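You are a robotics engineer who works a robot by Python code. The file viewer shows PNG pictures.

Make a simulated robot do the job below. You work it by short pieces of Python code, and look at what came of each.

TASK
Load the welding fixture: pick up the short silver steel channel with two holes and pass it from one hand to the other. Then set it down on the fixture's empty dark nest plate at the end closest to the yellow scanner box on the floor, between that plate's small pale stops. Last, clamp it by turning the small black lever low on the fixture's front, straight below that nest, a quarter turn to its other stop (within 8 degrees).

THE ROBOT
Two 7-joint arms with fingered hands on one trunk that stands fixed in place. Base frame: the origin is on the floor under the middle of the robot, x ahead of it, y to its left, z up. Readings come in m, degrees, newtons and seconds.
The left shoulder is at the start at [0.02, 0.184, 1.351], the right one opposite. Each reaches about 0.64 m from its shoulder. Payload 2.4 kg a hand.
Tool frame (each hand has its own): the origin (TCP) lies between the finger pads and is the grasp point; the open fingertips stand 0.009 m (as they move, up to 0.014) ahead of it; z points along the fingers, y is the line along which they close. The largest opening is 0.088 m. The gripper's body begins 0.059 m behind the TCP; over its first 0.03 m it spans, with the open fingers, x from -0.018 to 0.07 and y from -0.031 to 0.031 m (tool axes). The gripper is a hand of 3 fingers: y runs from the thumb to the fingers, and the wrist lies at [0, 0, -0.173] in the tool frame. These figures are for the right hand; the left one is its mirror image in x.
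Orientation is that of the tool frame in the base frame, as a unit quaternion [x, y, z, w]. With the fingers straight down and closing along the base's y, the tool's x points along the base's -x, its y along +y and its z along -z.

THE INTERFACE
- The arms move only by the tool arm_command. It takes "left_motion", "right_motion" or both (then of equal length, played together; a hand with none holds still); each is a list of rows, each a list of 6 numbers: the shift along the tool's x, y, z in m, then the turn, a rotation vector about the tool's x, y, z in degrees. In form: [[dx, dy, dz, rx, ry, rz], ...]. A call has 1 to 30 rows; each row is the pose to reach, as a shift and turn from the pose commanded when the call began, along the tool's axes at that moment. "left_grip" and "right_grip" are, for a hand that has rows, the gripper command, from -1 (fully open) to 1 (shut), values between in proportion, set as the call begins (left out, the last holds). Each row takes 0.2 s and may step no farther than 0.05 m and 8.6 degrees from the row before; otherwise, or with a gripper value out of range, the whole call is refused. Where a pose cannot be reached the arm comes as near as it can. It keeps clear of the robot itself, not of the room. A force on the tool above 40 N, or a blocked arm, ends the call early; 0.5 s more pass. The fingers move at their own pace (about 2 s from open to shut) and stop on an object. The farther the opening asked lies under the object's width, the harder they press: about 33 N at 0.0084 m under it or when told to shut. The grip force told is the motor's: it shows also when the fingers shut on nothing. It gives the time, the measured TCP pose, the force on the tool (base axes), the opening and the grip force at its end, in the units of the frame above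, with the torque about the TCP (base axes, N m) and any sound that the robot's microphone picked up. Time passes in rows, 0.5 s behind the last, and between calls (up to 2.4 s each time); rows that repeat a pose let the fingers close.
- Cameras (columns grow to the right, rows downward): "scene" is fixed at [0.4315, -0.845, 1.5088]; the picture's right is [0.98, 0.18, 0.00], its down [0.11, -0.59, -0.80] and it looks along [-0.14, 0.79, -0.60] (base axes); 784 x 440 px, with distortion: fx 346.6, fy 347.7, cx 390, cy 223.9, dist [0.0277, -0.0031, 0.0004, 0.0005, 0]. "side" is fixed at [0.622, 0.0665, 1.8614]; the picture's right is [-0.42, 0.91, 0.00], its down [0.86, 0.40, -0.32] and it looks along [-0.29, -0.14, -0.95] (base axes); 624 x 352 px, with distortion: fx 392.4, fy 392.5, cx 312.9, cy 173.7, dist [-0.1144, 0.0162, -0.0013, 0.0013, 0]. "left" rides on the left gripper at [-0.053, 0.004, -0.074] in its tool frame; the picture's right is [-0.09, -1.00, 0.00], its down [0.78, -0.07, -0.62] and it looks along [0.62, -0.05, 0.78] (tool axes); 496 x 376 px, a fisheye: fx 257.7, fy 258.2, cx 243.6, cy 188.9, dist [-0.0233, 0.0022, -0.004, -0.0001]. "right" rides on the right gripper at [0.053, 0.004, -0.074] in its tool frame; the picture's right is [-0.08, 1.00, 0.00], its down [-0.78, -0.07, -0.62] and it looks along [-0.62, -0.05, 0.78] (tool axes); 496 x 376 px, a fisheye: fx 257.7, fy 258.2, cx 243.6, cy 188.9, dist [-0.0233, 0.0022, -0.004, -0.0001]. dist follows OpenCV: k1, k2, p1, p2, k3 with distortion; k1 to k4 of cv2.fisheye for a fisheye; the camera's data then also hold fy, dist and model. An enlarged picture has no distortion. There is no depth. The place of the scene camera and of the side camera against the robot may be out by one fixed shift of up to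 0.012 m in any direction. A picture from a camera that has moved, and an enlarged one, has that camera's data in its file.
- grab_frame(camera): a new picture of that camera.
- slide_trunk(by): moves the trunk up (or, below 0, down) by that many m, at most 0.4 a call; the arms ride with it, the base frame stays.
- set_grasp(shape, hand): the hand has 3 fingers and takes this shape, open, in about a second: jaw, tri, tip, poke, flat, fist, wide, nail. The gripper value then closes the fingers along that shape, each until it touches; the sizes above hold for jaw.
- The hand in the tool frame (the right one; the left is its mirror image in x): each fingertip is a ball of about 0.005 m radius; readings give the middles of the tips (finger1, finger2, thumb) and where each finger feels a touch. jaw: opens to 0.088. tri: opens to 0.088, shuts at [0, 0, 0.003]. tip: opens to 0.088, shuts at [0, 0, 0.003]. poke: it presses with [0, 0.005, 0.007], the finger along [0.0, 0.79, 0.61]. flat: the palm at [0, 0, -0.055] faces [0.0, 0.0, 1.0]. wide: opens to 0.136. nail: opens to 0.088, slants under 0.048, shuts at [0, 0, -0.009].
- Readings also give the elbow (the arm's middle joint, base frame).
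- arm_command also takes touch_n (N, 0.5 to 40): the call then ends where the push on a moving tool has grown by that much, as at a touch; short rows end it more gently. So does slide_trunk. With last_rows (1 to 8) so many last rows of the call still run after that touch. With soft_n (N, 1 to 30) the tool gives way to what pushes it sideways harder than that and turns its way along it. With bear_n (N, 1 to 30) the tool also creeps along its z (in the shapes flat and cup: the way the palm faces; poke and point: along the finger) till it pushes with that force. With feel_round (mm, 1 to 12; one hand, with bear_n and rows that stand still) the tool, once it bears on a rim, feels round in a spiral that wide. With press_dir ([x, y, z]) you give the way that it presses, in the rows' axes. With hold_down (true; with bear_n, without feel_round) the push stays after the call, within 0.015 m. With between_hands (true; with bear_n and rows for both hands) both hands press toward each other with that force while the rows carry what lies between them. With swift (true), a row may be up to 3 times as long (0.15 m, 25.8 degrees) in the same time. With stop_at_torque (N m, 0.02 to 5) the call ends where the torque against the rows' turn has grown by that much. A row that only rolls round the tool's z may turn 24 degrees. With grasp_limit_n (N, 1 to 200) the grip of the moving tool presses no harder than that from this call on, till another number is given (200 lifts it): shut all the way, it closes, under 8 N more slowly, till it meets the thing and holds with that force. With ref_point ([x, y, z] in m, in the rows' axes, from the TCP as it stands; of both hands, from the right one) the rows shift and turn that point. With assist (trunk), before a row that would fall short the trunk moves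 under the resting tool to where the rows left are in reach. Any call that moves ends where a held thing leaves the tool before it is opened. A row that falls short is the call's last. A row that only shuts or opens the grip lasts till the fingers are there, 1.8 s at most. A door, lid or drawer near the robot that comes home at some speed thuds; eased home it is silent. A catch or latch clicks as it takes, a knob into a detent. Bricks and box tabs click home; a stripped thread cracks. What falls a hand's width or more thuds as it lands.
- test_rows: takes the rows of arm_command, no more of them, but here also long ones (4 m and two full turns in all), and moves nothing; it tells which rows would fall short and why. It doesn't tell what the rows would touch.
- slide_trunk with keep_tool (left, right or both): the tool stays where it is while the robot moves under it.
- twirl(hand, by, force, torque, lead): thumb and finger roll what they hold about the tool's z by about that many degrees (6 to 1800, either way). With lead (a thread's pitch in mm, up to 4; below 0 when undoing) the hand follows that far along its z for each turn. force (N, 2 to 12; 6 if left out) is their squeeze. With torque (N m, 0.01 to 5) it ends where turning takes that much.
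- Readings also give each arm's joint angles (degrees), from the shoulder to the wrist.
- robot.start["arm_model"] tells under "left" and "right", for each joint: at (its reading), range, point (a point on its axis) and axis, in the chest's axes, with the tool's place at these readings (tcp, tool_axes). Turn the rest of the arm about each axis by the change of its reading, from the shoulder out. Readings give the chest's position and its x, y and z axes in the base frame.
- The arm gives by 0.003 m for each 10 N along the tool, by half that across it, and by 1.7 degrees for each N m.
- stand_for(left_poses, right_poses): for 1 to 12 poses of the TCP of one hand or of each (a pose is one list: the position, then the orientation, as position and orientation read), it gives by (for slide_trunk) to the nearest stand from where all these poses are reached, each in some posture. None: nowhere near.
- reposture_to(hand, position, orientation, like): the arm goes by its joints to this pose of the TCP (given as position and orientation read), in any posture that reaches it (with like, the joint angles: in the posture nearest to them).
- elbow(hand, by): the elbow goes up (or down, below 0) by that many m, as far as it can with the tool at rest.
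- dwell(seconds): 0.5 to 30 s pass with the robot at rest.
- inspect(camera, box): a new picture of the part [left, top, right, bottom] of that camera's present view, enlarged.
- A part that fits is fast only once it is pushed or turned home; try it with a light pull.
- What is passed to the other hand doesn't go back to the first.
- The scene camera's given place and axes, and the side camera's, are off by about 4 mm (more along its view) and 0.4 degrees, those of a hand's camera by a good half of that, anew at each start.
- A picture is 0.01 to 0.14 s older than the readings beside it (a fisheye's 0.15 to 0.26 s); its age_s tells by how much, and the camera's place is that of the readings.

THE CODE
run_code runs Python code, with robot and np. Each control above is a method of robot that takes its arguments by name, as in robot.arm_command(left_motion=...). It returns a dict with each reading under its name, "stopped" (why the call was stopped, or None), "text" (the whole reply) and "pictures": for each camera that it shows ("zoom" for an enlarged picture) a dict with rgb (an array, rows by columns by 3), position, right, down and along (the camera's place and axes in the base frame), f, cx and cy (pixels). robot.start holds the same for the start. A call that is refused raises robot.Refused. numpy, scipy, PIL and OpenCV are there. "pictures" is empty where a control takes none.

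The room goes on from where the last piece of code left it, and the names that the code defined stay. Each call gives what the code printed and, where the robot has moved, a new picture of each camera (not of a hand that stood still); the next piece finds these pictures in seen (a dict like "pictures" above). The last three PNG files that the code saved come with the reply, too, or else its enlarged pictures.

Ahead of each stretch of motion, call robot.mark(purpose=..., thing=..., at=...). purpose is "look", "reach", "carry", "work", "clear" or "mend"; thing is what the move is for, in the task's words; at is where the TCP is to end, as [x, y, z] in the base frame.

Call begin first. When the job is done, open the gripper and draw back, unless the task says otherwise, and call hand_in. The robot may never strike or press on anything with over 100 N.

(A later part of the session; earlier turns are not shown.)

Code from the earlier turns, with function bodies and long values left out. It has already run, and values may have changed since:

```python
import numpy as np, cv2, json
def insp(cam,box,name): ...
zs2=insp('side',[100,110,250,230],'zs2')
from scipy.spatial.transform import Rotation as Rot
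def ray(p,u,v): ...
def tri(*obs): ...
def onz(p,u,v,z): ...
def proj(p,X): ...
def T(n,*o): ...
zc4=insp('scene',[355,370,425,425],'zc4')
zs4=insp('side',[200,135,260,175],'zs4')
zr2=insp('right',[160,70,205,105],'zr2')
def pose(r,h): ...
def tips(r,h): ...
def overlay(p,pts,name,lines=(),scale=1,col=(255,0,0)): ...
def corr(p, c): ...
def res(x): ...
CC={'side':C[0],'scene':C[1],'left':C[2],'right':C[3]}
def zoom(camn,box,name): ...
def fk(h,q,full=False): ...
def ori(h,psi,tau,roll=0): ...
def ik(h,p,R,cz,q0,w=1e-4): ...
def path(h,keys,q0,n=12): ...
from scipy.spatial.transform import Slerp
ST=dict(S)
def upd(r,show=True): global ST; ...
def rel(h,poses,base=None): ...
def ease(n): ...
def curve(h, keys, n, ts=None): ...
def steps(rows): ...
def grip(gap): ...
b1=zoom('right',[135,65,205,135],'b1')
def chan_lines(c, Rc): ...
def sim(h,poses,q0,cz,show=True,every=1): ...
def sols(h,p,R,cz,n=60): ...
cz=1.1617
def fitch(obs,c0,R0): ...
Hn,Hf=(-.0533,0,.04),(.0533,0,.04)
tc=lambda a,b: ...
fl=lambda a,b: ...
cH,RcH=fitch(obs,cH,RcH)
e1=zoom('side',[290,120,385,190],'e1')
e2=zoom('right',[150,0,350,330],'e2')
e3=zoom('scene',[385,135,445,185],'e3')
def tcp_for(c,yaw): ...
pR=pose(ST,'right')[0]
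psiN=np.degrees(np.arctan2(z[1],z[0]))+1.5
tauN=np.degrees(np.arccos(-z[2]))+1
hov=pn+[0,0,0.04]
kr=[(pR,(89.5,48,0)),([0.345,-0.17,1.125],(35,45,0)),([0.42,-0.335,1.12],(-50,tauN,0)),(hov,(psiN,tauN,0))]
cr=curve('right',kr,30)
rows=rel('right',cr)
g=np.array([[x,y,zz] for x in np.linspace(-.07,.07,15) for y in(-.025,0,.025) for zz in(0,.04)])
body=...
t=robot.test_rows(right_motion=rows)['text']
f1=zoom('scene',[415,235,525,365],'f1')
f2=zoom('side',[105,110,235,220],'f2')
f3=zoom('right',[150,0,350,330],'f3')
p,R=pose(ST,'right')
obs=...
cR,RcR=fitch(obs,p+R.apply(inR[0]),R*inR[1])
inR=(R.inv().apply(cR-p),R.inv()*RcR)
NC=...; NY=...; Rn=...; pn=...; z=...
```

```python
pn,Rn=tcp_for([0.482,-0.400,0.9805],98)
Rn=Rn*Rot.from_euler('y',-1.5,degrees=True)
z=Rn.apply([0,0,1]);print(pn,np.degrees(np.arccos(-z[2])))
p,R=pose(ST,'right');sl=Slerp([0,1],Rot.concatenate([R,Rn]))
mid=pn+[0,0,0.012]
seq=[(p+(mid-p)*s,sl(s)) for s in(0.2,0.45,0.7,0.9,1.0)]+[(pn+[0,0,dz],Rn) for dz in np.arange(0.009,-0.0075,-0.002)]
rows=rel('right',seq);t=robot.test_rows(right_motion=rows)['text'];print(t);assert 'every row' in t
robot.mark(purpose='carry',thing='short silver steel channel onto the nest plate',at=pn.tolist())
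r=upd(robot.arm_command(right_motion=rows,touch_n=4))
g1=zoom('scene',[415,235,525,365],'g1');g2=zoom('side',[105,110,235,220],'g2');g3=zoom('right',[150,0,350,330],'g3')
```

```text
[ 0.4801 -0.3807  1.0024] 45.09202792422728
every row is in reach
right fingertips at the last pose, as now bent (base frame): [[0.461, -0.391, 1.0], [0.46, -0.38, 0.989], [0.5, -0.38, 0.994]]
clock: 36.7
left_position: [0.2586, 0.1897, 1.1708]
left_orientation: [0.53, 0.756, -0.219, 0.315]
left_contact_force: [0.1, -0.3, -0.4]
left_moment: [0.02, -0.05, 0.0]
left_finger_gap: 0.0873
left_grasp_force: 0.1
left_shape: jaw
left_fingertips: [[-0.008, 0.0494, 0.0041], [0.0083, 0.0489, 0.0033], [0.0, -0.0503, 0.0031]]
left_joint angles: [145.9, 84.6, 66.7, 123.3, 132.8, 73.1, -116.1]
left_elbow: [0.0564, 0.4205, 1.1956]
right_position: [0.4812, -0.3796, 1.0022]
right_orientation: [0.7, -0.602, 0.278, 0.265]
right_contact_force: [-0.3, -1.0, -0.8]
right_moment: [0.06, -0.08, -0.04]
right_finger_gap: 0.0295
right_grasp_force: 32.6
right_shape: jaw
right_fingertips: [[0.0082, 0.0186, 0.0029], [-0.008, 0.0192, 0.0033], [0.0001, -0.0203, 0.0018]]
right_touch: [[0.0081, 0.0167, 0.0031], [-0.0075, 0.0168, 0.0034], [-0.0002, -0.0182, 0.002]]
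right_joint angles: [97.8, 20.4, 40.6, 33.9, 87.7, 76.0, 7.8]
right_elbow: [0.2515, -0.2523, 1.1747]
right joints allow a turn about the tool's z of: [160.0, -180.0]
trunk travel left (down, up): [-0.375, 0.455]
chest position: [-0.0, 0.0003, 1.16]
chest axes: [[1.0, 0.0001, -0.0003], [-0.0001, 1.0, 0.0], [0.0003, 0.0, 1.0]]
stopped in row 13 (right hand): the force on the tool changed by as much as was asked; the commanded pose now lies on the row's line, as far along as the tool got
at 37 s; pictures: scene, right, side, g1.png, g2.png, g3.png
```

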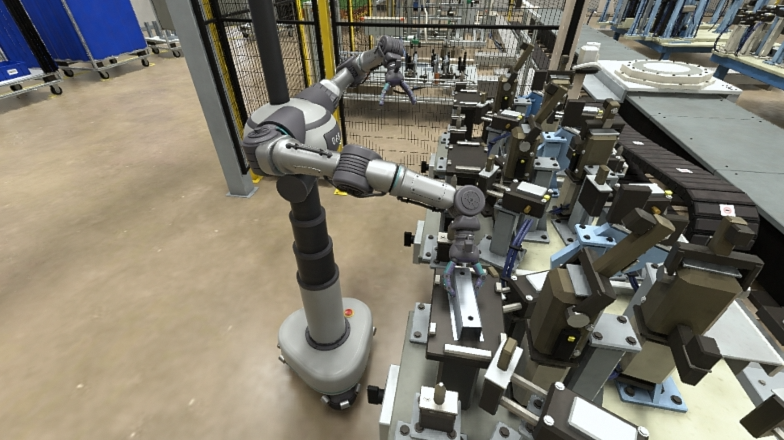

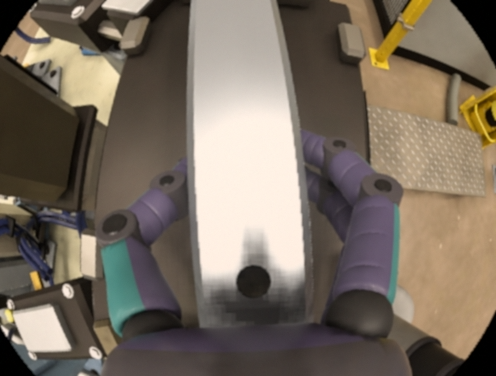

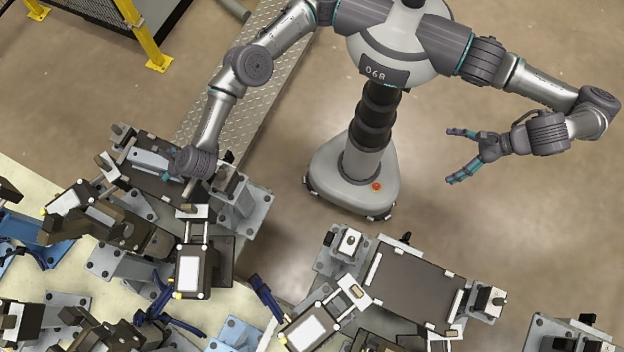

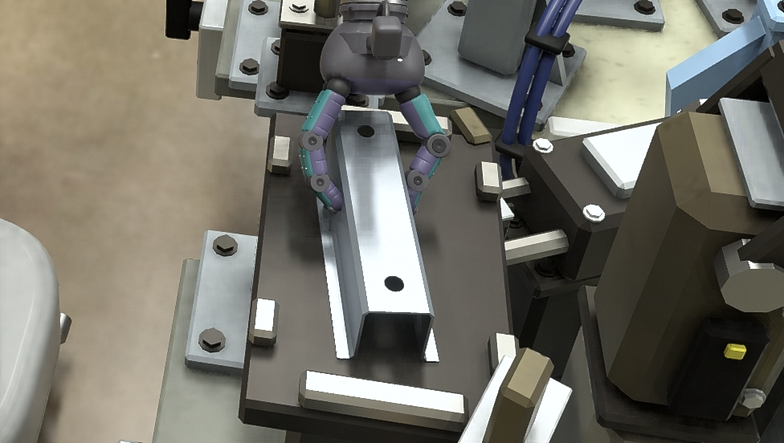

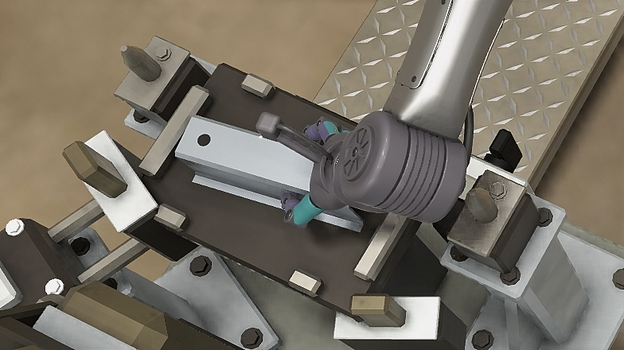

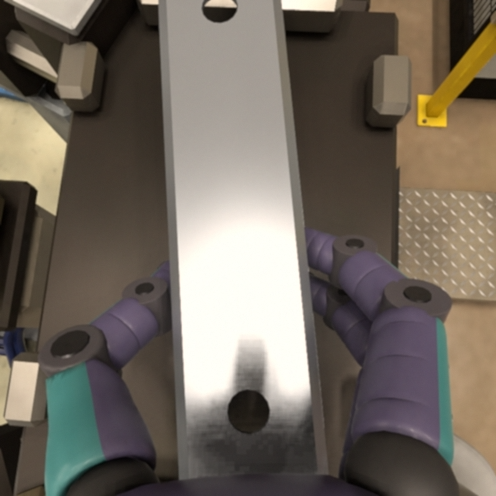

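```python
obs=[(g1,394,283.5,Hn),(g1,366.5,131,Hf),(g1,366,312,tc(-1,1)),(g1,429,314,tc(-1,-1)),(g1,336,358,fl(-1,1)),(g1,439,361,fl(-1,-1)),
(g2,203.5,140,Hn),(g2,194,117,tc(-1,1)),(g2,177,148,tc(-1,-1)),(g2,192,182,fl(-1,-1)),(g2,360,231,fl(1,-1))]
cR,RcR=fitch(obs,np.array([.482,-.4,.98]),Rot.from_euler('z',98,degrees=True))
czc4=corr(zc4,CC['scene']);czs4=corr(zs4,CC['side']);czr2=corr(zr2,CC['right'])
T('mark',(czc4,204,143),(czs4,313,133),(czr2,245,61),(b1,210,164))
T('top ctr',(czc4,252,140),(czs4,293,165),(czr2,252,121),(b1,215,226))
def lever_lines(c,ang=0,x0=-0.0155,x1=0.0155,hw=0.0075,hl=0.028):
    R=Rot.from_euler('x',ang,degrees=True);L=[]
    V=lambda a,b,d:c+R.apply([a,b*hw,d*hl])
    for b in(-1,1):
        for d in(-1,1): L.append((V(x0,b,d),V(x1,b,d)))
    for a in(x0,x1):
        for s in(-1,1): L+= [(V(a,s,-1),V(a,s,1)),(V(a,-1,s),V(a,1,s))]
    th=np.linspace(0,2*np.pi,13)
    for xx in(x1,x1+0.02):
        ring=[c+[xx,0.0175*np.cos(t),0.0175*np.sin(t)] for t in th];L+=list(zip(ring[:-1],ring[1:]))
    return L
LC=np.array([0.296,-0.3997,0.609])
for n,pp in(('o1',czc4),('o2',czs4),('o3',b1)): overlay(pp,[LC],n,lever_lines(LC))
```

```text
centre of underside [ 0.4826 -0.3993  0.9814] yaw,pitch,roll [97.9 -0.5 -0.6] res [0.8 0.6 0.8 0.6 1.1 0.4 1.1 0.9 1.8 0.9 0.7]
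mark [ 0.2795 -0.3994  0.6294] [0.0004 0.0013 0.0006 0.0018]
top ctr [ 0.2958 -0.3994  0.6362] [0.0004 0.0007 0.0008 0.0004]
at 37 s; pictures: o1.png, o2.png, o3.png
```

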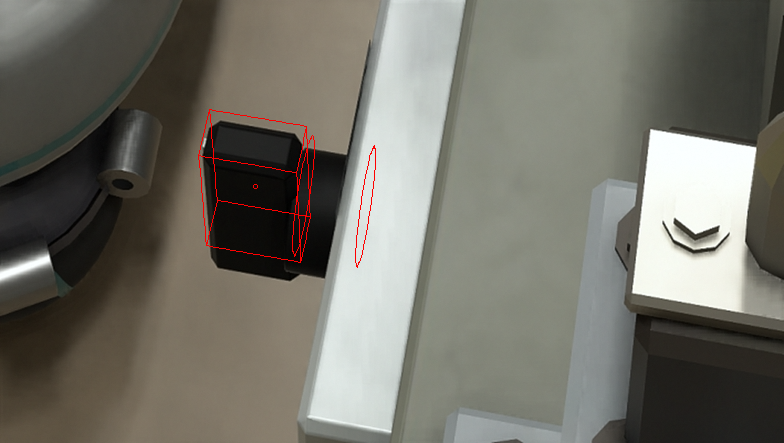

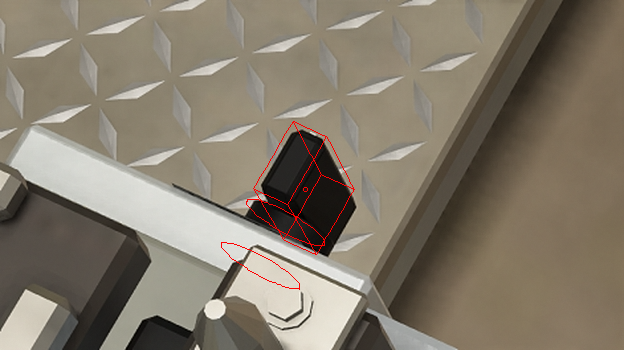

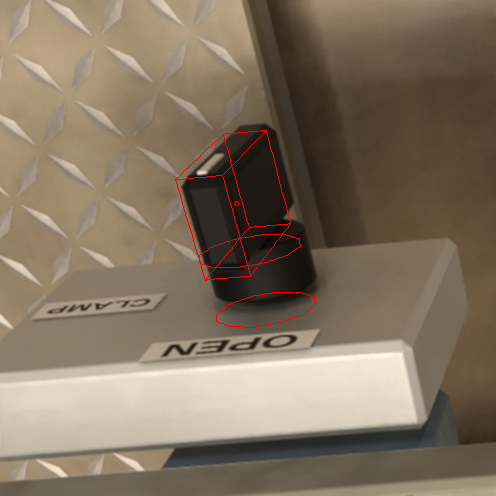

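```python
LC=np.array([0.296,-0.3995,0.601]);DT=0.27
p,R=pose(ST,'right');z=R.apply([0,0,1]);a0=(np.degrees(np.arctan2(z[1],z[0])),np.degrees(np.arccos(-z[2])),0)
a0=(a0[0],a0[1],np.degrees((ori('right',*a0).inv()*R).as_rotvec()[2]));print(a0)
preV=LC+[-0.065,0,DT]
kr=[(p,a0),(p+[-0.008,0.012,0.065],a0),([0.37,-0.385,1.085],(-50,50,0)),([0.27,-0.40,1.0],(-15,68,0)),(preV,(0,90,0))]
cr=curve('right',kr,26);rows=rel('right',cr);print(steps(rows))
print(robot.test_rows(right_motion=rows)['text'])
ext=[(LC+[0,0,DT],ori('right',0,90,a)) for a in(0,45,95)]
print(robot.test_rows(right_motion=rel('right',cr+ext))['text'])
Q=sim('right',cr+ext,ST['right_joint angles'],1.16,every=2)
```

```text
(np.float64(-84.32407086677648), np.float64(45.17398377773505), np.float64(-2.9330087877924447))
(np.float64(0.0206), np.float64(6.83))
every row is in reach
right fingertips at the last pose, as now bent (base frame): [[0.232, -0.419, 0.879], [0.232, -0.419, 0.863], [0.231, -0.38, 0.871]]
every row is in reach
right fingertips at the last pose, as now bent (base frame): [[0.297, -0.406, 0.852], [0.298, -0.39, 0.853], [0.296, -0.402, 0.891]]
0 [100.  20.  41.  35.  88.  78.   7.] 0.0000 [ 0.25 -0.25  1.18]
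2 [107.  21.  41.  41.  88.  82.   7.] 0.0000 [ 0.24 -0.26  1.21]
4 [112.  24.  40.  49.  87.  83.  10.] 0.0000 [ 0.24 -0.27  1.23]
6 [123.  33.  37.  72.  81.  81.  16.] 0.0000 [ 0.21 -0.3   1.26]
8 [136.  47.  32.  98.  70.  78.  18.] 0.0000 [ 0.16 -0.35  1.27]
10 [150.  62.  25. 117.  57.  77.  11.] 0.0000 [ 0.1  -0.39  1.25]
12 [162.  89.  23. 130.  41.  84.  -9.] 0.0000 [ 0.05 -0.42  1.17]
14 [148. 117.  41. 138.  30.  77. -35.] 0.0000 [-0.01 -0.41  1.07]
16 [135. 134.  48. 139.  29.  55. -51.] 0.0000 [-0.08 -0.37  1.04]
18 [125. 143.  46. 134.  29.  29. -61.] 0.0000 [-0.12 -0.34  1.04]
20 [121. 145.  38. 124.  27.   4. -66.] 0.0000 [-0.13 -0.34  1.05]
22 [124. 144.  29. 110.  24. -17. -68.] 0.0000 [-0.12 -0.33  1.04]
24 [130. 144.  20.  96.  20. -33. -68.] 0.0000 [-0.11 -0.33  1.02]
26 [148. 141.  11.  85.  18. -31. -67.] 0.0000 [-0.05 -0.34  0.99]
28 [147. 129.  -3.  85.  49. -38.   8.] 0.0000 [-0.04 -0.37  1.02]
at 37 s; pictures: scene, side
```

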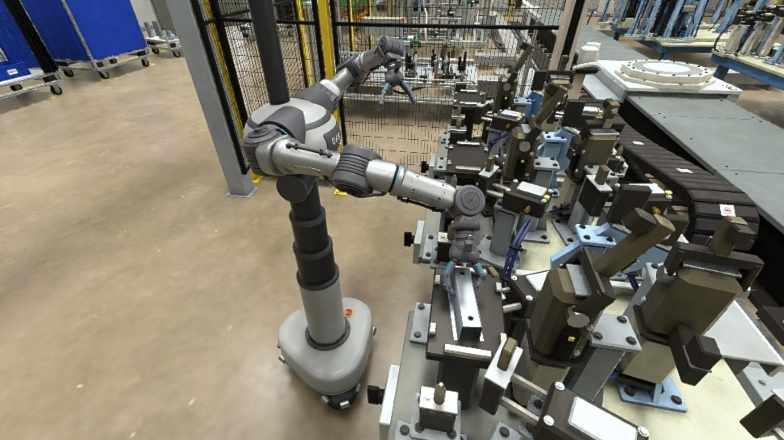

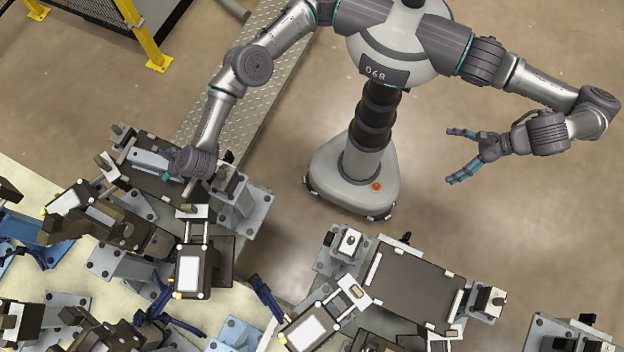

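```python
hb=np.array([[-.045,y,zz] for y in(-.012,.012) for zz in(-.07,-.086,-.102)]+[[-.045,0,zz] for zz in(-.15,-.173,-.2)]+[[x,y,zz] for x in(-.015,.015) for y in(-.05,.05) for zz in(0,-.03)])
print('pin',min(np.linalg.norm(pp+RR.apply(hb)-[0.449,-0.235,1.061],axis=1).min() for pp,RR in cr))
robot.mark(purpose='clear',thing='short silver steel channel',at=(p+[-0.008,0.012,0.065]).tolist())
r=upd(robot.arm_command(right_motion=[[0]*6],right_grip=grip(0.056)),False)
print(r['stopped'],r['right_finger_gap'],r.get('right_touch'),r['right_contact_force'])
assert r['right_finger_gap']>0.05
r=upd(robot.arm_command(right_motion=rel('right',cr[:4])),False);print(r['stopped'],r['right_position'],r['right_contact_force'])
assert not r['stopped']
robot.mark(purpose='reach',thing='small black lever below the nest',at=LC.tolist())
r=upd(robot.arm_command(right_motion=rel('right',cr[4:])))
h1_=zoom('scene',[415,245,525,365],'h1');h2_=zoom('side',[105,110,235,220],'h2')
```

```text
pin 0.03351574174597384
None 0.0539 None [-0.3, -1.0, -0.7]
None [0.4746, -0.3698, 1.0654] [-0.5, -0.1, -0.4]
clock: 44.2
left_position: [0.2584, 0.1896, 1.1709]
left_orientation: [0.53, 0.756, -0.219, 0.315]
left_contact_force: [0.2, -0.9, 0.3]
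left_moment: [-0.02, 0.01, 0.03]
left_finger_gap: 0.0873
left_grasp_force: 0.0
left_shape: jaw
left_fingertips: [[-0.008, 0.0494, 0.0041], [0.0083, 0.0489, 0.0033], [0.0, -0.0503, 0.0031]]
left_joint angles: [145.9, 84.6, 66.7, 123.3, 132.8, 73.1, -116.1]
left_elbow: [0.0564, 0.4205, 1.1956]
right_position: [0.2298, -0.3964, 0.8713]
right_orientation: [0.707, -0.001, 0.707, 0.002]
right_contact_force: [0.7, 0.5, -0.2]
right_moment: [0.01, -0.01, 0.01]
right_finger_gap: 0.0542
right_grasp_force: 0.0
right_shape: jaw
right_fingertips: [[0.008, 0.0325, 0.0039], [-0.0081, 0.0333, 0.0043], [0.0002, -0.0336, 0.0017]]
right_joint angles: [131.8, 138.2, 10.9, 90.2, 33.6, -41.4, -78.3]
right_elbow: [-0.0942, -0.3477, 1.0275]
right joints allow a turn about the tool's z of: [270.0, -100.0]
trunk travel left (down, up): [-0.375, 0.455]
chest position: [-0.0002, 0.0003, 1.1603]
chest axes: [[1.0, 0.0, -0.0001], [0.0, 1.0, 0.0], [0.0001, 0.0, 1.0]]
at 44 s; pictures: scene, right, side, h1.png, h2.png
```

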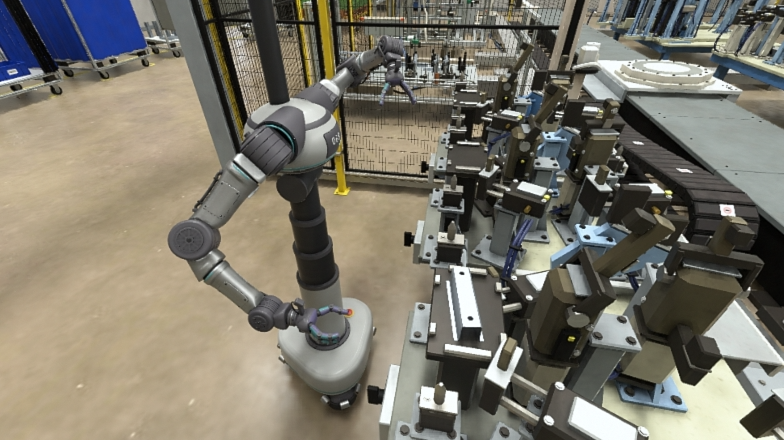

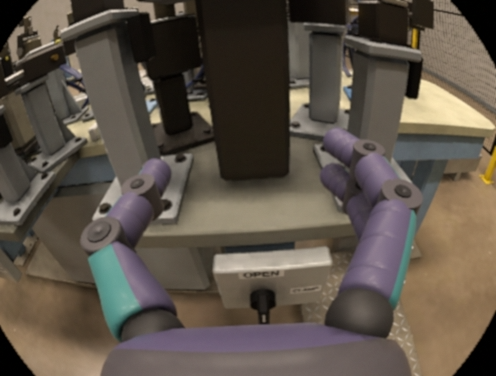

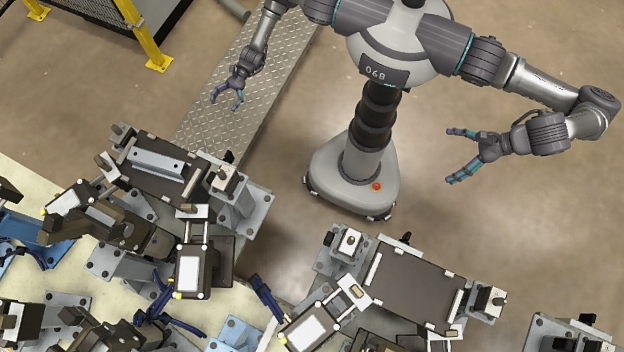

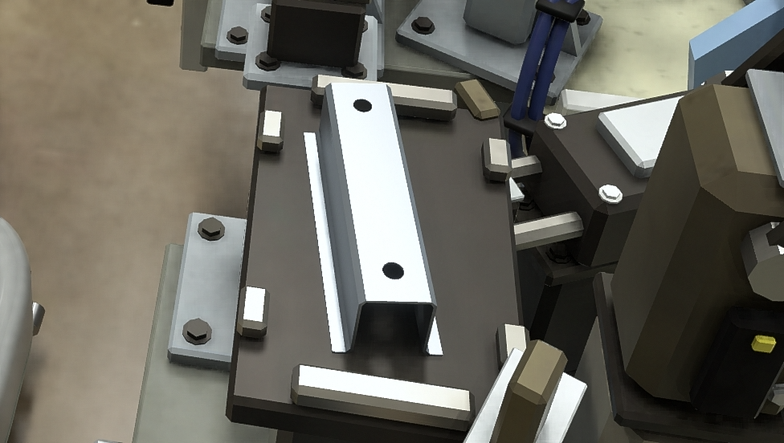

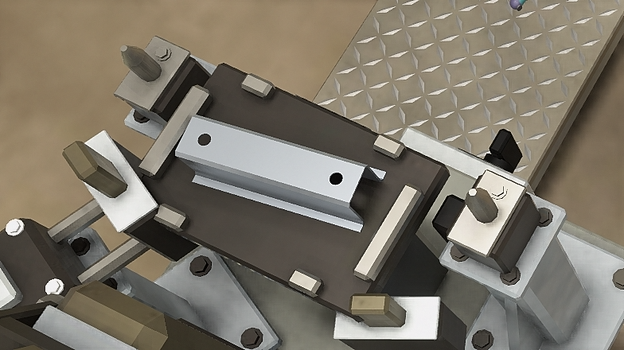

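```python
i0=zoom('right',[205,235,345,335],'i0')
r=upd(robot.slide_trunk(by=-0.27))
i1=zoom('right',[150,20,350,240],'i1');i2=zoom('scene',[335,365,425,430],'i2')
```

```text
clock: 48.1
left_position: [0.259, 0.1896, 0.9016]
left_orientation: [0.53, 0.756, -0.219, 0.315]
left_contact_force: [0.7, -0.1, -0.1]
left_moment: [0.0, 0.02, 0.0]
left_finger_gap: 0.0873
left_grasp_force: 0.1
left_shape: jaw
left_fingertips: [[-0.008, 0.0494, 0.0041], [0.0083, 0.0489, 0.0033], [0.0, -0.0503, 0.0031]]
left_joint angles: [146.5, 84.9, 65.6, 123.7, 132.5, 72.7, -116.3]
left_elbow: [0.0552, 0.4206, 0.9254]
right_position: [0.2308, -0.3968, 0.602]
right_orientation: [0.708, -0.002, 0.707, 0.002]
right_contact_force: [0.1, 0.0, -0.4]
right_moment: [-0.03, 0.03, -0.05]
right_finger_gap: 0.0542
right_grasp_force: 0.0
right_shape: jaw
right_fingertips: [[0.008, 0.0325, 0.0039], [-0.0081, 0.0333, 0.0043], [0.0002, -0.0336, 0.0017]]
right_joint angles: [131.9, 137.7, 10.1, 89.8, 34.5, -41.8, -78.9]
right_elbow: [-0.089, -0.3489, 0.7615]
trunk travel left (down, up): [-0.105, 0.725]
chest position: [0.0001, 0.0007, 0.8951]
chest axes: [[1.0, 0.0, -0.0001], [0.0, 1.0, 0.0], [0.0001, 0.0, 1.0]]
at 48 s; pictures: scene, right, left, side, i0.png, i1.png, i2.png
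```

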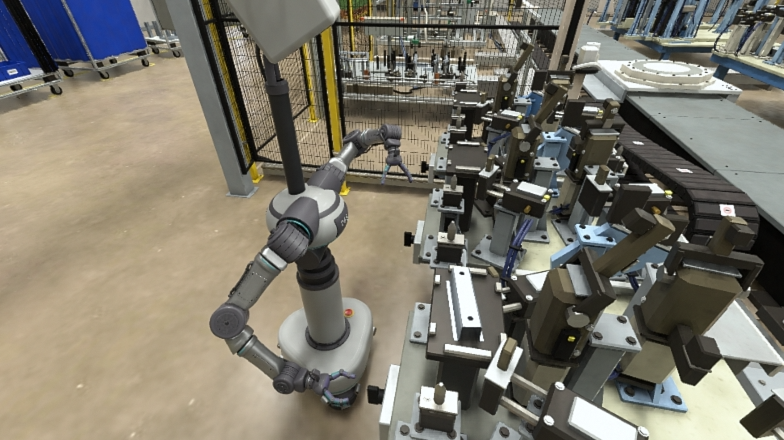

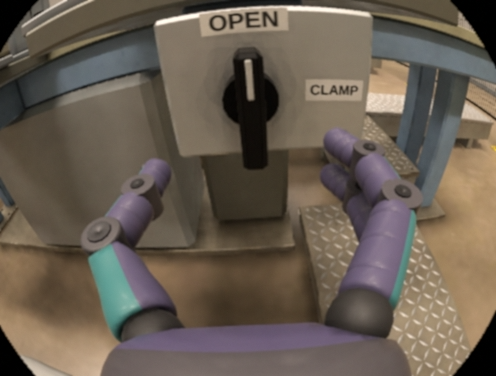

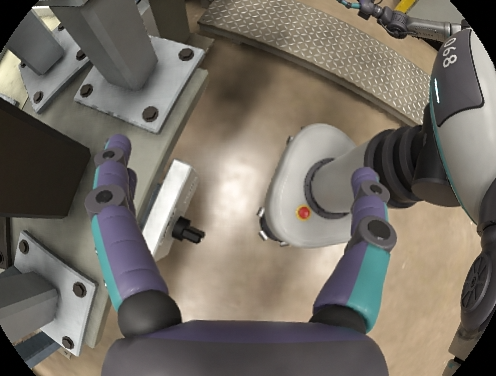

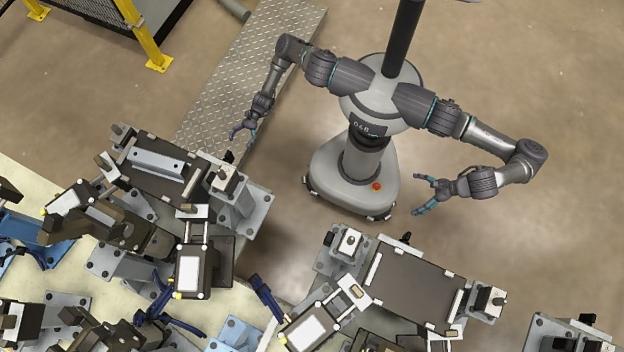

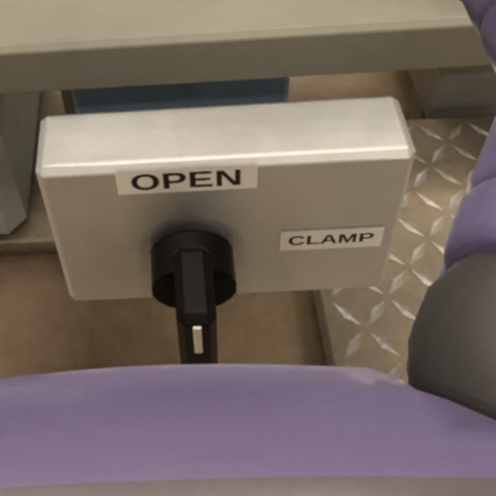

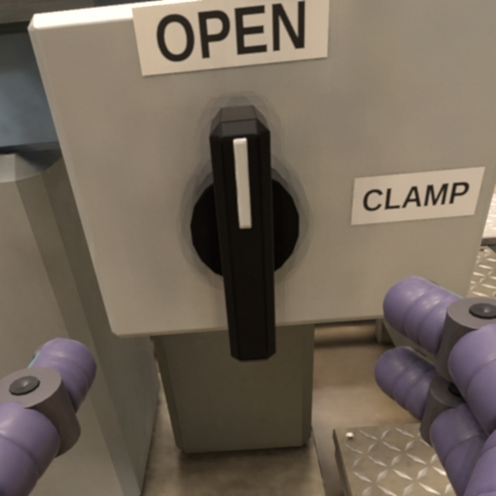

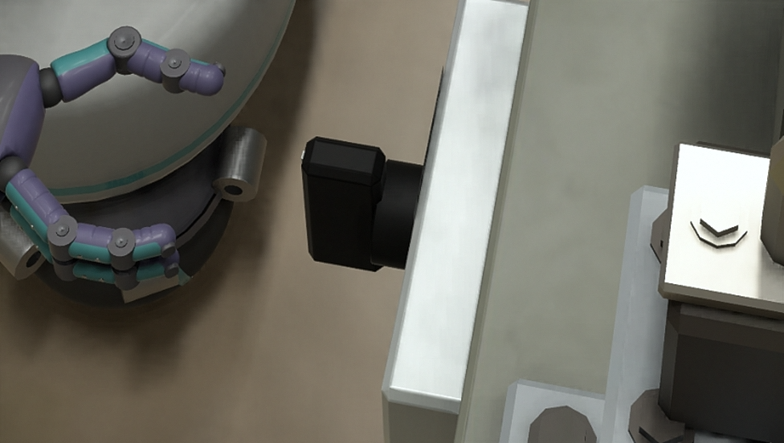

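```python
def onx(p,u,v,x):
    o,d=ray(p,u,v);return o+d*(x-o[0])/d[0]
T('mark top',(i1,240,139),(i0,197,326),(b1,200,173))
T('mark bottom',(i1,245.5,228),(i0,199,353),(b1,220,155))
for uv in[(240,122),(253,359),(215,135),(269,135),(231,352),(275,352)]: print(uv,onx(i1,*uv,0.2815))
for xx in(0.311,0.32,0.328): print('hub',xx,onx(i1,191,228,xx),onx(i1,299,222,xx))
LC=np.array([0.296,-0.3995,0.601])
overlay(i1,[LC],'o1',lever_lines(LC,hl=0.035,hw=0.008));overlay(i2,[LC],'o2',lever_lines(LC,hl=0.035,hw=0.008));overlay(b1,[LC],'o3',lever_lines(LC,hl=0.035,hw=0.008))
```

```text
mark top [ 0.2808 -0.4017  0.6357] [0.0014 0.0013 0.0024]
mark bottom [ 0.2806 -0.4015  0.6145] [0.0016 0.0011 0.0026]
(240, 122) [ 0.2815 -0.4032  0.6396]
(253, 359) [ 0.2815 -0.4026  0.5732]
(215, 135) [ 0.2815 -0.3971  0.6374]
(269, 135) [ 0.2815 -0.4098  0.6363]
(231, 352) [ 0.2815 -0.3958  0.5765]
(275, 352) [ 0.2815 -0.4097  0.5753]
hub 0.311 [ 0.311  -0.3853  0.6065] [ 0.311  -0.4205  0.6054]
hub 0.32 [ 0.32   -0.3843  0.6035] [ 0.32   -0.4216  0.6023]
hub 0.328 [ 0.328  -0.3835  0.6008] [ 0.328  -0.4226  0.5996]
at 48 s; pictures: o1.png, o2.png, o3.png
```

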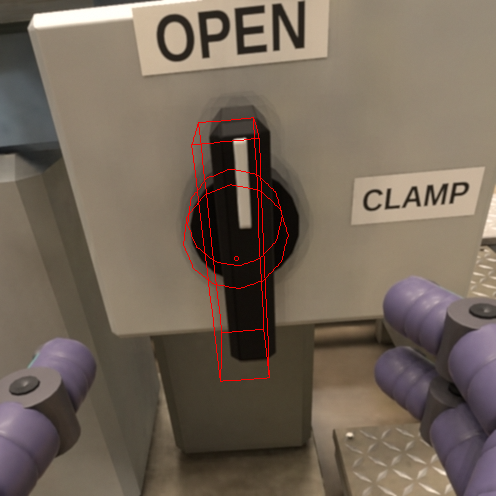

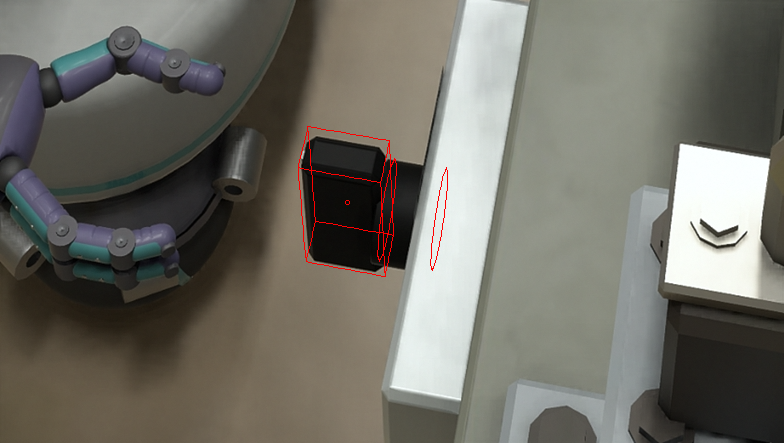

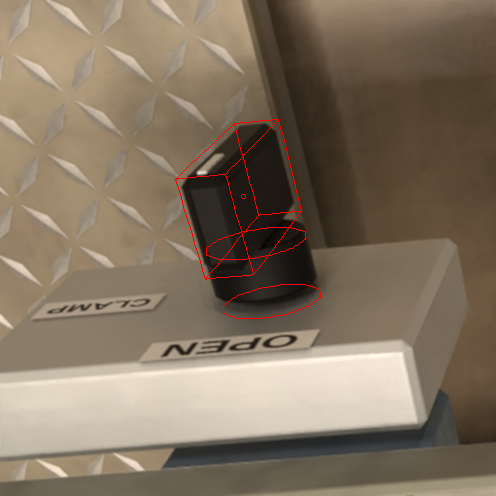

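```python
raw=corr(i1,np.r_[-CC['right'][:3],-CC['right'][3:]])
tp=tips(ST,'right')
for X,uv in zip(tp,[(415,308),(401,374),(68,367)]):
    print(X,proj(raw,X)[0],uv,onx(raw,*uv,X[0])-X)
print(onx(raw,240,122,0.2815),onx(raw,253,359,0.2815),(onx(raw,191,228,0.311)+onx(raw,299,222,0.311))/2)
for X,uv in zip(tp,[(160,238),(166,260),(208,80)]):
    print(proj(i2,X)[0],uv)
overlay(raw,tp,'o1');overlay(i2,tp,'o2')
```

```text
[ 0.2345 -0.4293  0.61  ] [396.5876 311.4655] (415, 308) [ 0.     -0.0033  0.0004]
[ 0.2349 -0.4301  0.5939] [389.467  379.7893] (401, 374) [ 0.     -0.0022  0.0013]
[ 0.2327 -0.3632  0.6022] [ 56.5769 376.9415] (68, 367) [ 0.     -0.003   0.0022]
[ 0.2815 -0.4032  0.6361] [ 0.2815 -0.4026  0.5699] [ 0.311  -0.403   0.6025]
[166.1788 239.8716] (160, 238)
[169.8832 263.722 ] (166, 260)
[209.1665  82.9242] (208, 80)
at 48 s; pictures: o1.png, o2.png
```

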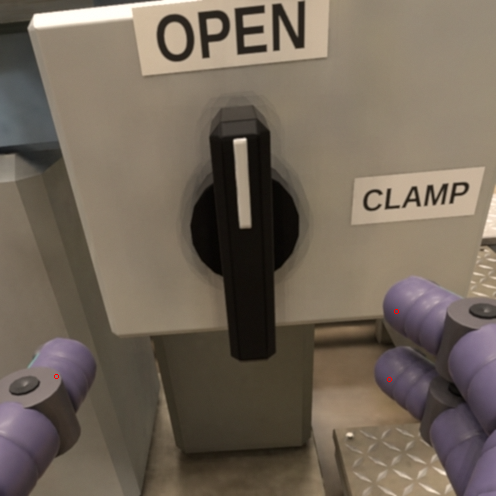

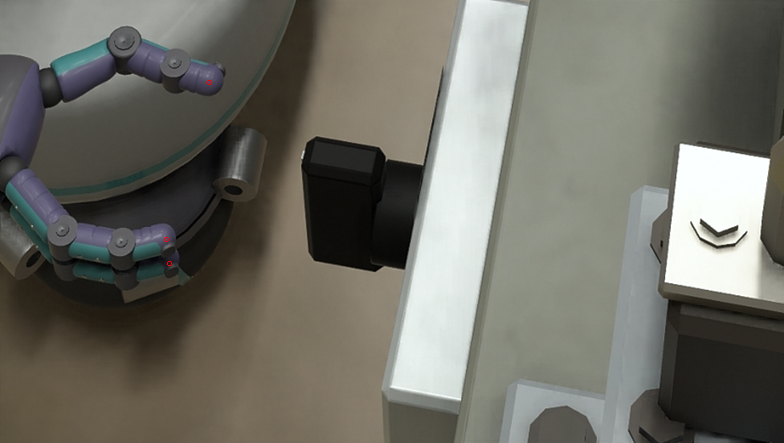

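```python
gV=np.array([0.293,-0.400,0.6015]);RV=ori('right',0,90,0)
p,R=pose(ST,'right')
seq=[(np.r_[p[0]+(gV[0]-p[0])*s,p[1:]+(gV[1:]-p[1:])*min(1,2*s)],RV) for s in ease(6)]
t=robot.test_rows(right_motion=rel('right',seq+[(gV,ori('right',0,90,a)) for a in(30,60,100)]))['text'];print(t);assert 'every row' in t
robot.mark(purpose='reach',thing='small black lever below the nest',at=gV.tolist())
r=upd(robot.arm_command(right_motion=rel('right',seq),right_grip=grip(0.036)),False)
print(r['stopped'],r['right_position'],r['right_contact_force'],r['right_finger_gap'])
if not r['stopped'] and np.linalg.norm(r['right_contact_force'])<3 and np.linalg.norm(np.array(r['right_position'])-gV)<0.003:
    r=upd(robot.arm_command(right_motion=[[0]*6],right_grip=1))
```

```text
every row is in reach
right fingertips at the last pose, as now bent (base frame): [[0.297, -0.402, 0.567], [0.297, -0.386, 0.57], [0.295, -0.406, 0.634]]
None [0.2918, -0.4007, 0.6019] [-0.2, -0.6, 0.1] 0.035
clock: 51.2
left_position: [0.2592, 0.1897, 0.9011]
left_orientation: [0.53, 0.756, -0.219, 0.315]
left_contact_force: [-0.5, 0.2, -0.1]
left_mean force: [0.16, 0.09, 0.11]
left_moment: [-0.01, 0.04, -0.03]
left_finger_gap: 0.0873
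left_grasp_force: 0.1
left_shape: jaw
left_fingertips: [[-0.008, 0.0494, 0.0041], [0.0083, 0.0489, 0.0033], [0.0, -0.0503, 0.0031]]
left_joint angles: [146.8, 84.4, 65.9, 123.1, 133.0, 73.1, -116.1]
left_elbow: [0.0546, 0.4209, 0.9262]
right_position: [0.2921, -0.4005, 0.6019]
right_orientation: [0.707, 0.001, 0.707, -0.001]
right_contact_force: [1.7, 0.6, 0.5]
right_mean force: [0.12, -0.2, 0.13]
right_moment: [0.01, 0.0, -0.04]
right_finger_gap: 0.0103
right_grasp_force: 33.6
right_shape: jaw
right_fingertips: [[0.0081, 0.0097, 0.0028], [-0.0082, 0.0102, 0.0029], [0.0004, -0.0099, 0.0018]]
right_touch: [[0.0076, 0.0078, 0.0031], [-0.0084, 0.0076, 0.0024], [0.0, -0.0069, 0.0023]]
right_joint angles: [146.5, 133.4, 3.1, 84.9, 37.7, -35.2, -79.6]
right_elbow: [-0.0469, -0.3617, 0.7399]
right joints allow a turn about the tool's z of: [270.0, -110.0]
trunk travel left (down, up): [-0.105, 0.725]
chest position: [0.0006, -0.0009, 0.8895]
chest axes: [[1.0, 0.0001, -0.0002], [-0.0001, 1.0, 0.0], [0.0002, 0.0, 1.0]]
at 51 s; pictures: scene, right, side
```

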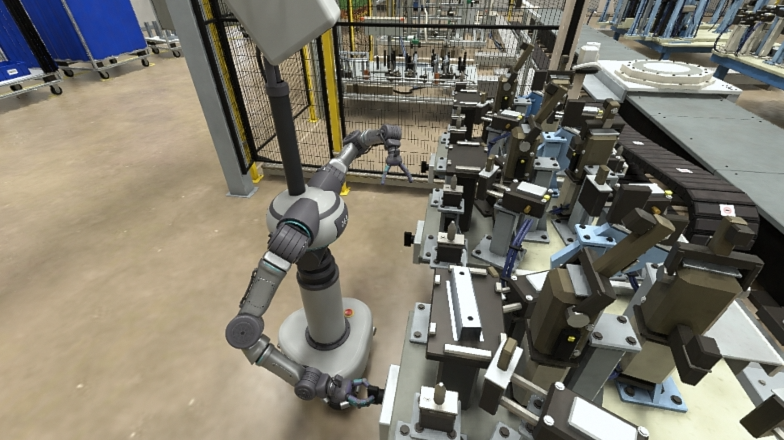

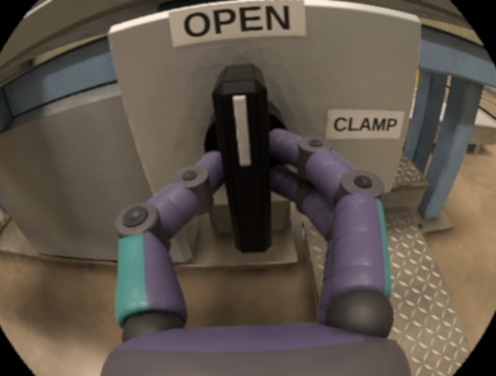

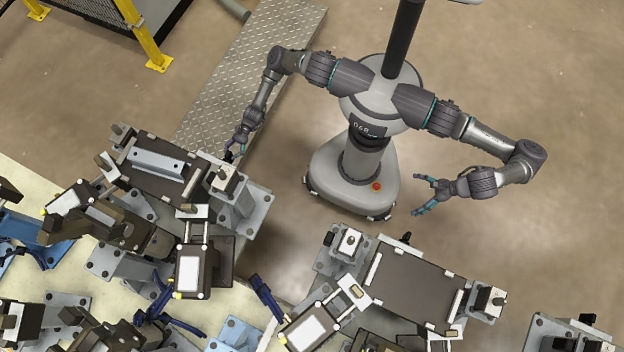

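```python
j0=zoom('right',[170,40,320,270],'j0')
robot.mark(purpose='work',thing='small black lever below the nest',at=gV.tolist())
angs=[4,11,19,27,35,43,51,59,67,74,80,85,88,91]
r=upd(robot.arm_command(right_motion=[[0,0,0,0,0,a] for a in angs],stop_at_torque=0.7))
print('roll',np.degrees((RV.inv()*pose(ST,'right')[1]).as_rotvec()))
j1=zoom('right',[170,40,320,270],'j1');j2=zoom('scene',[335,365,425,430],'j2')
```

```text
clock: 54.4
left_position: [0.2595, 0.1894, 0.9007]
left_orientation: [0.53, 0.756, -0.219, 0.315]
left_contact_force: [-0.1, 0.0, -0.3]
left_moment: [-0.02, 0.03, 0.0]
left_finger_gap: 0.0873
left_grasp_force: 0.1
left_shape: jaw
left_fingertips: [[-0.008, 0.0494, 0.0041], [0.0083, 0.0489, 0.0033], [0.0, -0.0503, 0.0031]]
left_joint angles: [146.8, 84.5, 65.9, 123.1, 133.0, 73.1, -116.1]
left_elbow: [0.0546, 0.4209, 0.9262]
right_position: [0.2931, -0.4015, 0.5993]
right_orientation: [-0.495, 0.504, -0.497, 0.504]
right_contact_force: [1.1, -2.7, 0.1]
right_moment: [-0.16, 0.03, 0.05]
right_finger_gap: 0.0106
right_grasp_force: 33.1
right_shape: jaw
right_fingertips: [[0.0081, 0.0097, 0.0028], [-0.008, 0.0112, 0.0039], [0.0, -0.0092, 0.0017]]
right_touch: [[0.007, 0.0068, 0.0033], [-0.0075, 0.0093, 0.0031], [-0.0004, -0.008, 0.0014]]
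right_joint angles: [147.9, 122.8, -10.8, 84.6, 59.5, -44.3, -1.2]
right_elbow: [-0.0277, -0.3842, 0.7632]
right joints allow a turn about the tool's z of: [180.0, -210.0]
trunk travel left (down, up): [-0.105, 0.725]
chest position: [0.0006, -0.001, 0.8895]
chest axes: [[1.0, 0.0, -0.0003], [0.0, 1.0, 0.0001], [0.0003, -0.0001, 1.0]]
roll [-0.      0.1804 90.9166]
at 54 s; pictures: scene, right, side, j0.png, j1.png, j2.png
```

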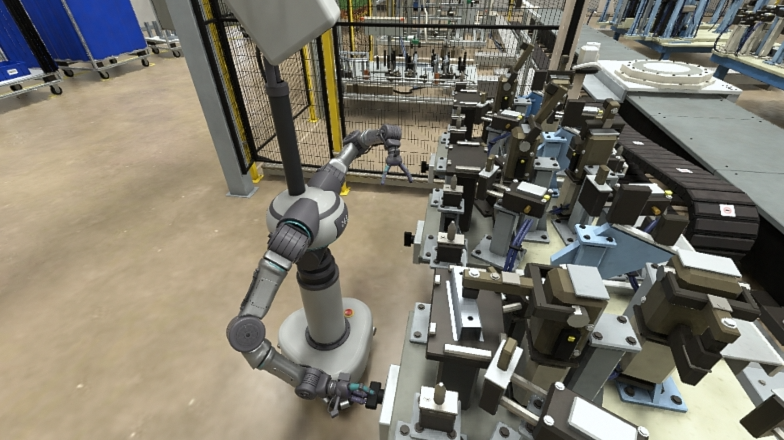

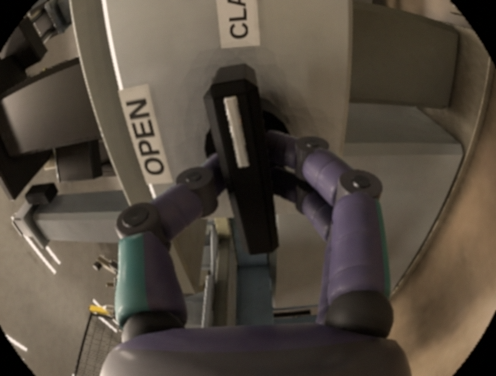

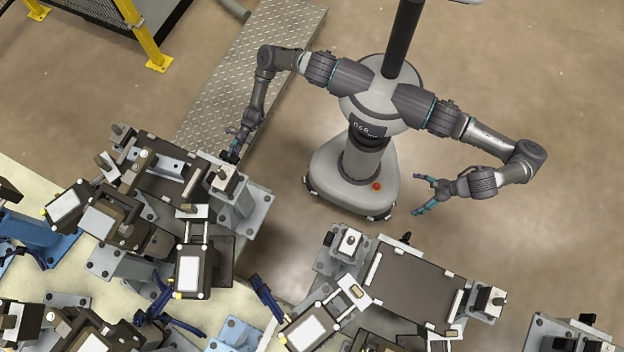

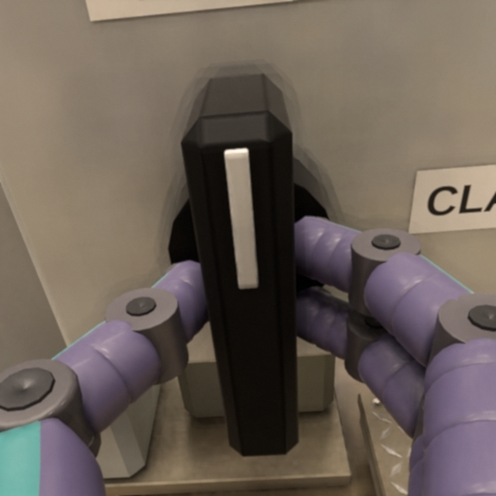

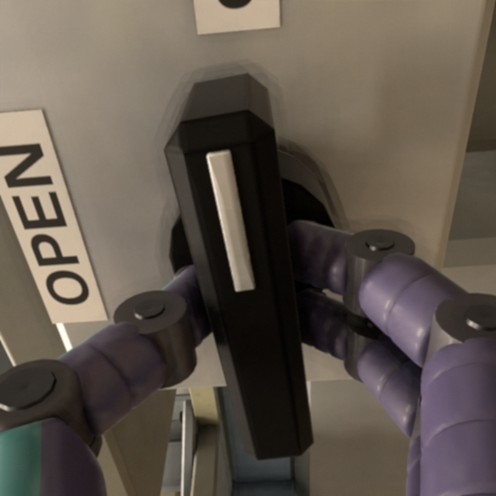

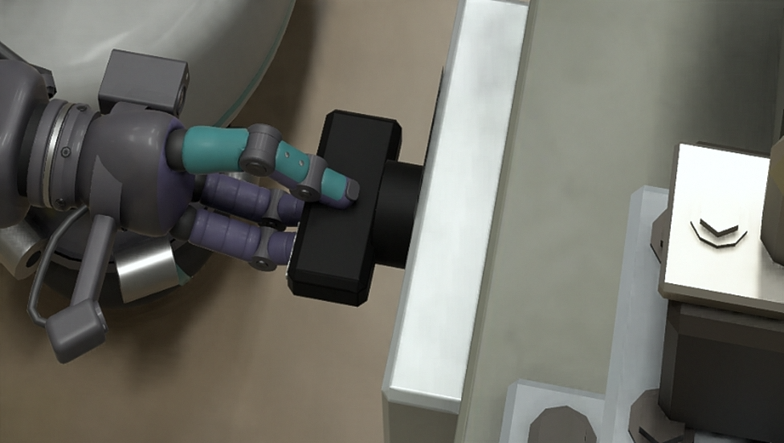

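```python
def lev_ang(p,a,b):
    A=onx(p,*a,0.2805);B=onx(p,*b,0.2805);d=A-B
    return np.degrees(np.arctan2(-d[1],d[2]))
print('before',lev_ang(j0,(236.5,150),(263,455)),lev_ang(j0,(236.5,150),(248,288)),lev_ang(i1,(240,139),(253,359)))
print('now',lev_ang(j1,(217.5,152),(278,457)),lev_ang(j1,(217.5,152),(245,290)))
k1=zoom('scene',[415,235,585,365],'k1');k2=zoom('side',[75,110,235,240],'k2')
```

```text
before 0.2799993504143414 0.48548167890818167 0.32763496014986965
now 86.32194010007251 86.2702014019635
at 54 s; pictures: k1.png, k2.png
```

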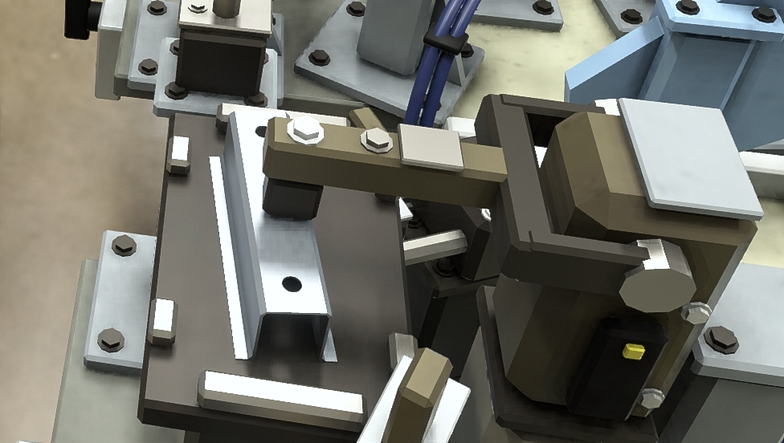

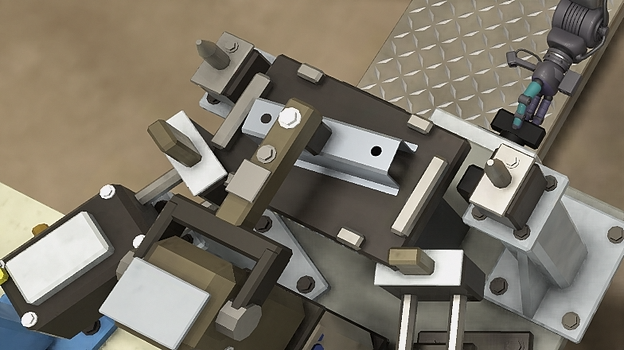

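```python
r=upd(robot.arm_command(right_motion=[[0,0,0,0,0,a] for a in(2,4,5.5,6.5)],stop_at_torque=0.3),False)
print(r['stopped'],r['right_moment'],r['right_contact_force'],r['right_finger_gap'],np.degrees((RV.inv()*pose(ST,'right')[1]).as_rotvec()),[l for l in r['text'].split('\n') if 'sound' in l or 'click' in l])
j3=zoom('right',[170,40,320,270],'j3')
```

```text
None [-0.23, 0.1, 0.04] [0.4, -3.4, -0.1] 0.0106 [-0.      0.1833 97.3384] []
at 55 s; pictures: scene, right, side, j3.png
```

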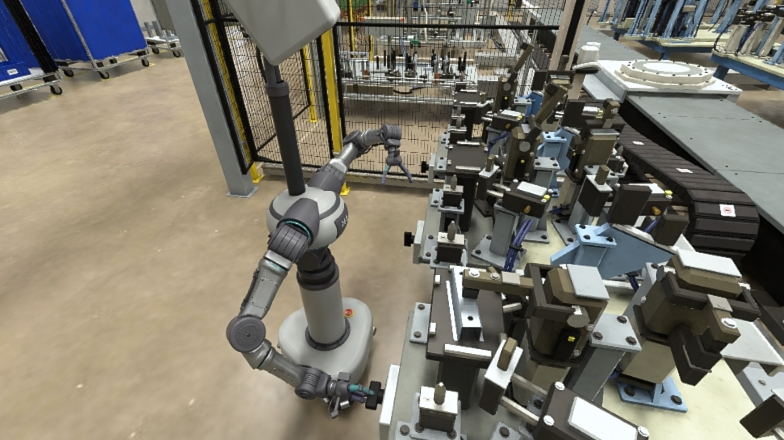

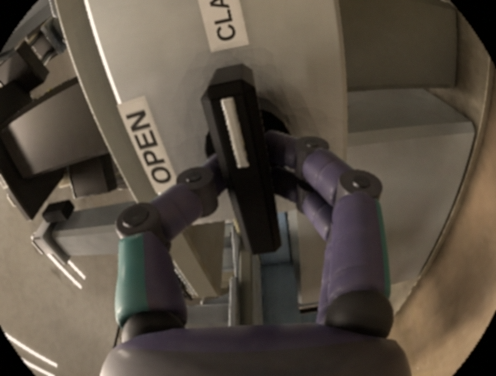

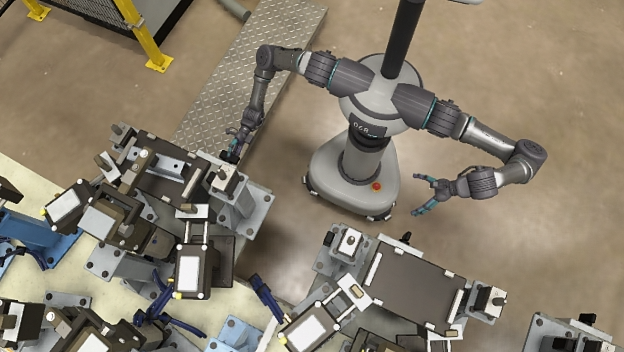

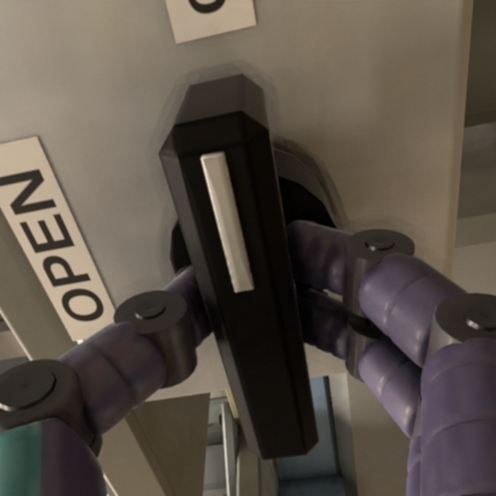

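```python
a=lev_ang(j3,(212.5,154),(284,457));print('lever',a);assert 87<a<94
p,R=pose(ST,'right');end=p+[-0.10,0,0]
rows=[[0,0,-0.10*s,0,0,0] for s in ease(6)]
t=robot.test_rows(right_motion=rows)['text'];print(t);assert 'every row' in t
robot.mark(purpose='clear',thing='small black lever below the nest',at=end.tolist())
r=upd(robot.arm_command(right_motion=[[0]*6],right_grip=grip(0.04)),False);print(r['right_finger_gap'],r.get('right_touch'))
assert r['right_finger_gap']>0.033
r=upd(robot.arm_command(right_motion=rows,right_grip=-1))
m1=zoom('right',[170,10,320,190],'m1');m2=zoom('scene',[415,235,585,365],'m2');m3=zoom('side',[105,110,255,220],'m3')
```

```text
lever 91.0407993192112
every row is in reach
right fingertips at the last pose, as now bent (base frame): [[0.196, -0.407, 0.591], [0.196, -0.391, 0.591], [0.195, -0.401, 0.61]]
0.0396 None
clock: 58.7
left_position: [0.2594, 0.1894, 0.9007]
left_orientation: [0.53, 0.756, -0.219, 0.315]
left_contact_force: [-0.2, 0.4, 0.0]
left_moment: [0.0, 0.0, -0.04]
left_finger_gap: 0.0873
left_grasp_force: 0.0
left_shape: jaw
left_fingertips: [[-0.008, 0.0494, 0.0041], [0.0083, 0.0489, 0.0033], [0.0, -0.0503, 0.0031]]
left_joint angles: [146.7, 84.6, 65.8, 123.4, 132.8, 73.0, -116.2]
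left_elbow: [0.0534, 0.4211, 0.9228]
right_position: [0.1907, -0.3993, 0.6014]
right_orientation: [-0.465, 0.532, -0.466, 0.533]
right_contact_force: [0.8, -0.2, -0.5]
right_moment: [-0.02, 0.01, -0.01]
right_finger_gap: 0.0879
right_grasp_force: 0.0
right_shape: jaw
right_fingertips: [[0.0076, 0.0487, 0.0037], [-0.0076, 0.0493, 0.0038], [-0.0005, -0.05, 0.003]]
right_joint angles: [122.9, 120.4, -6.6, 89.9, 61.5, -63.2, 4.0]
right_elbow: [-0.068, -0.3872, 0.8045]
right joints allow a turn about the tool's z of: [170.0, -200.0]
trunk travel left (down, up): [-0.105, 0.725]
chest position: [-0.0007, 0.0004, 0.8921]
chest axes: [[1.0, 0.0, -0.0001], [0.0, 1.0, 0.0], [0.0001, 0.0, 1.0]]
at 59 s; pictures: scene, right, side, m1.png, m2.png, m3.png
```

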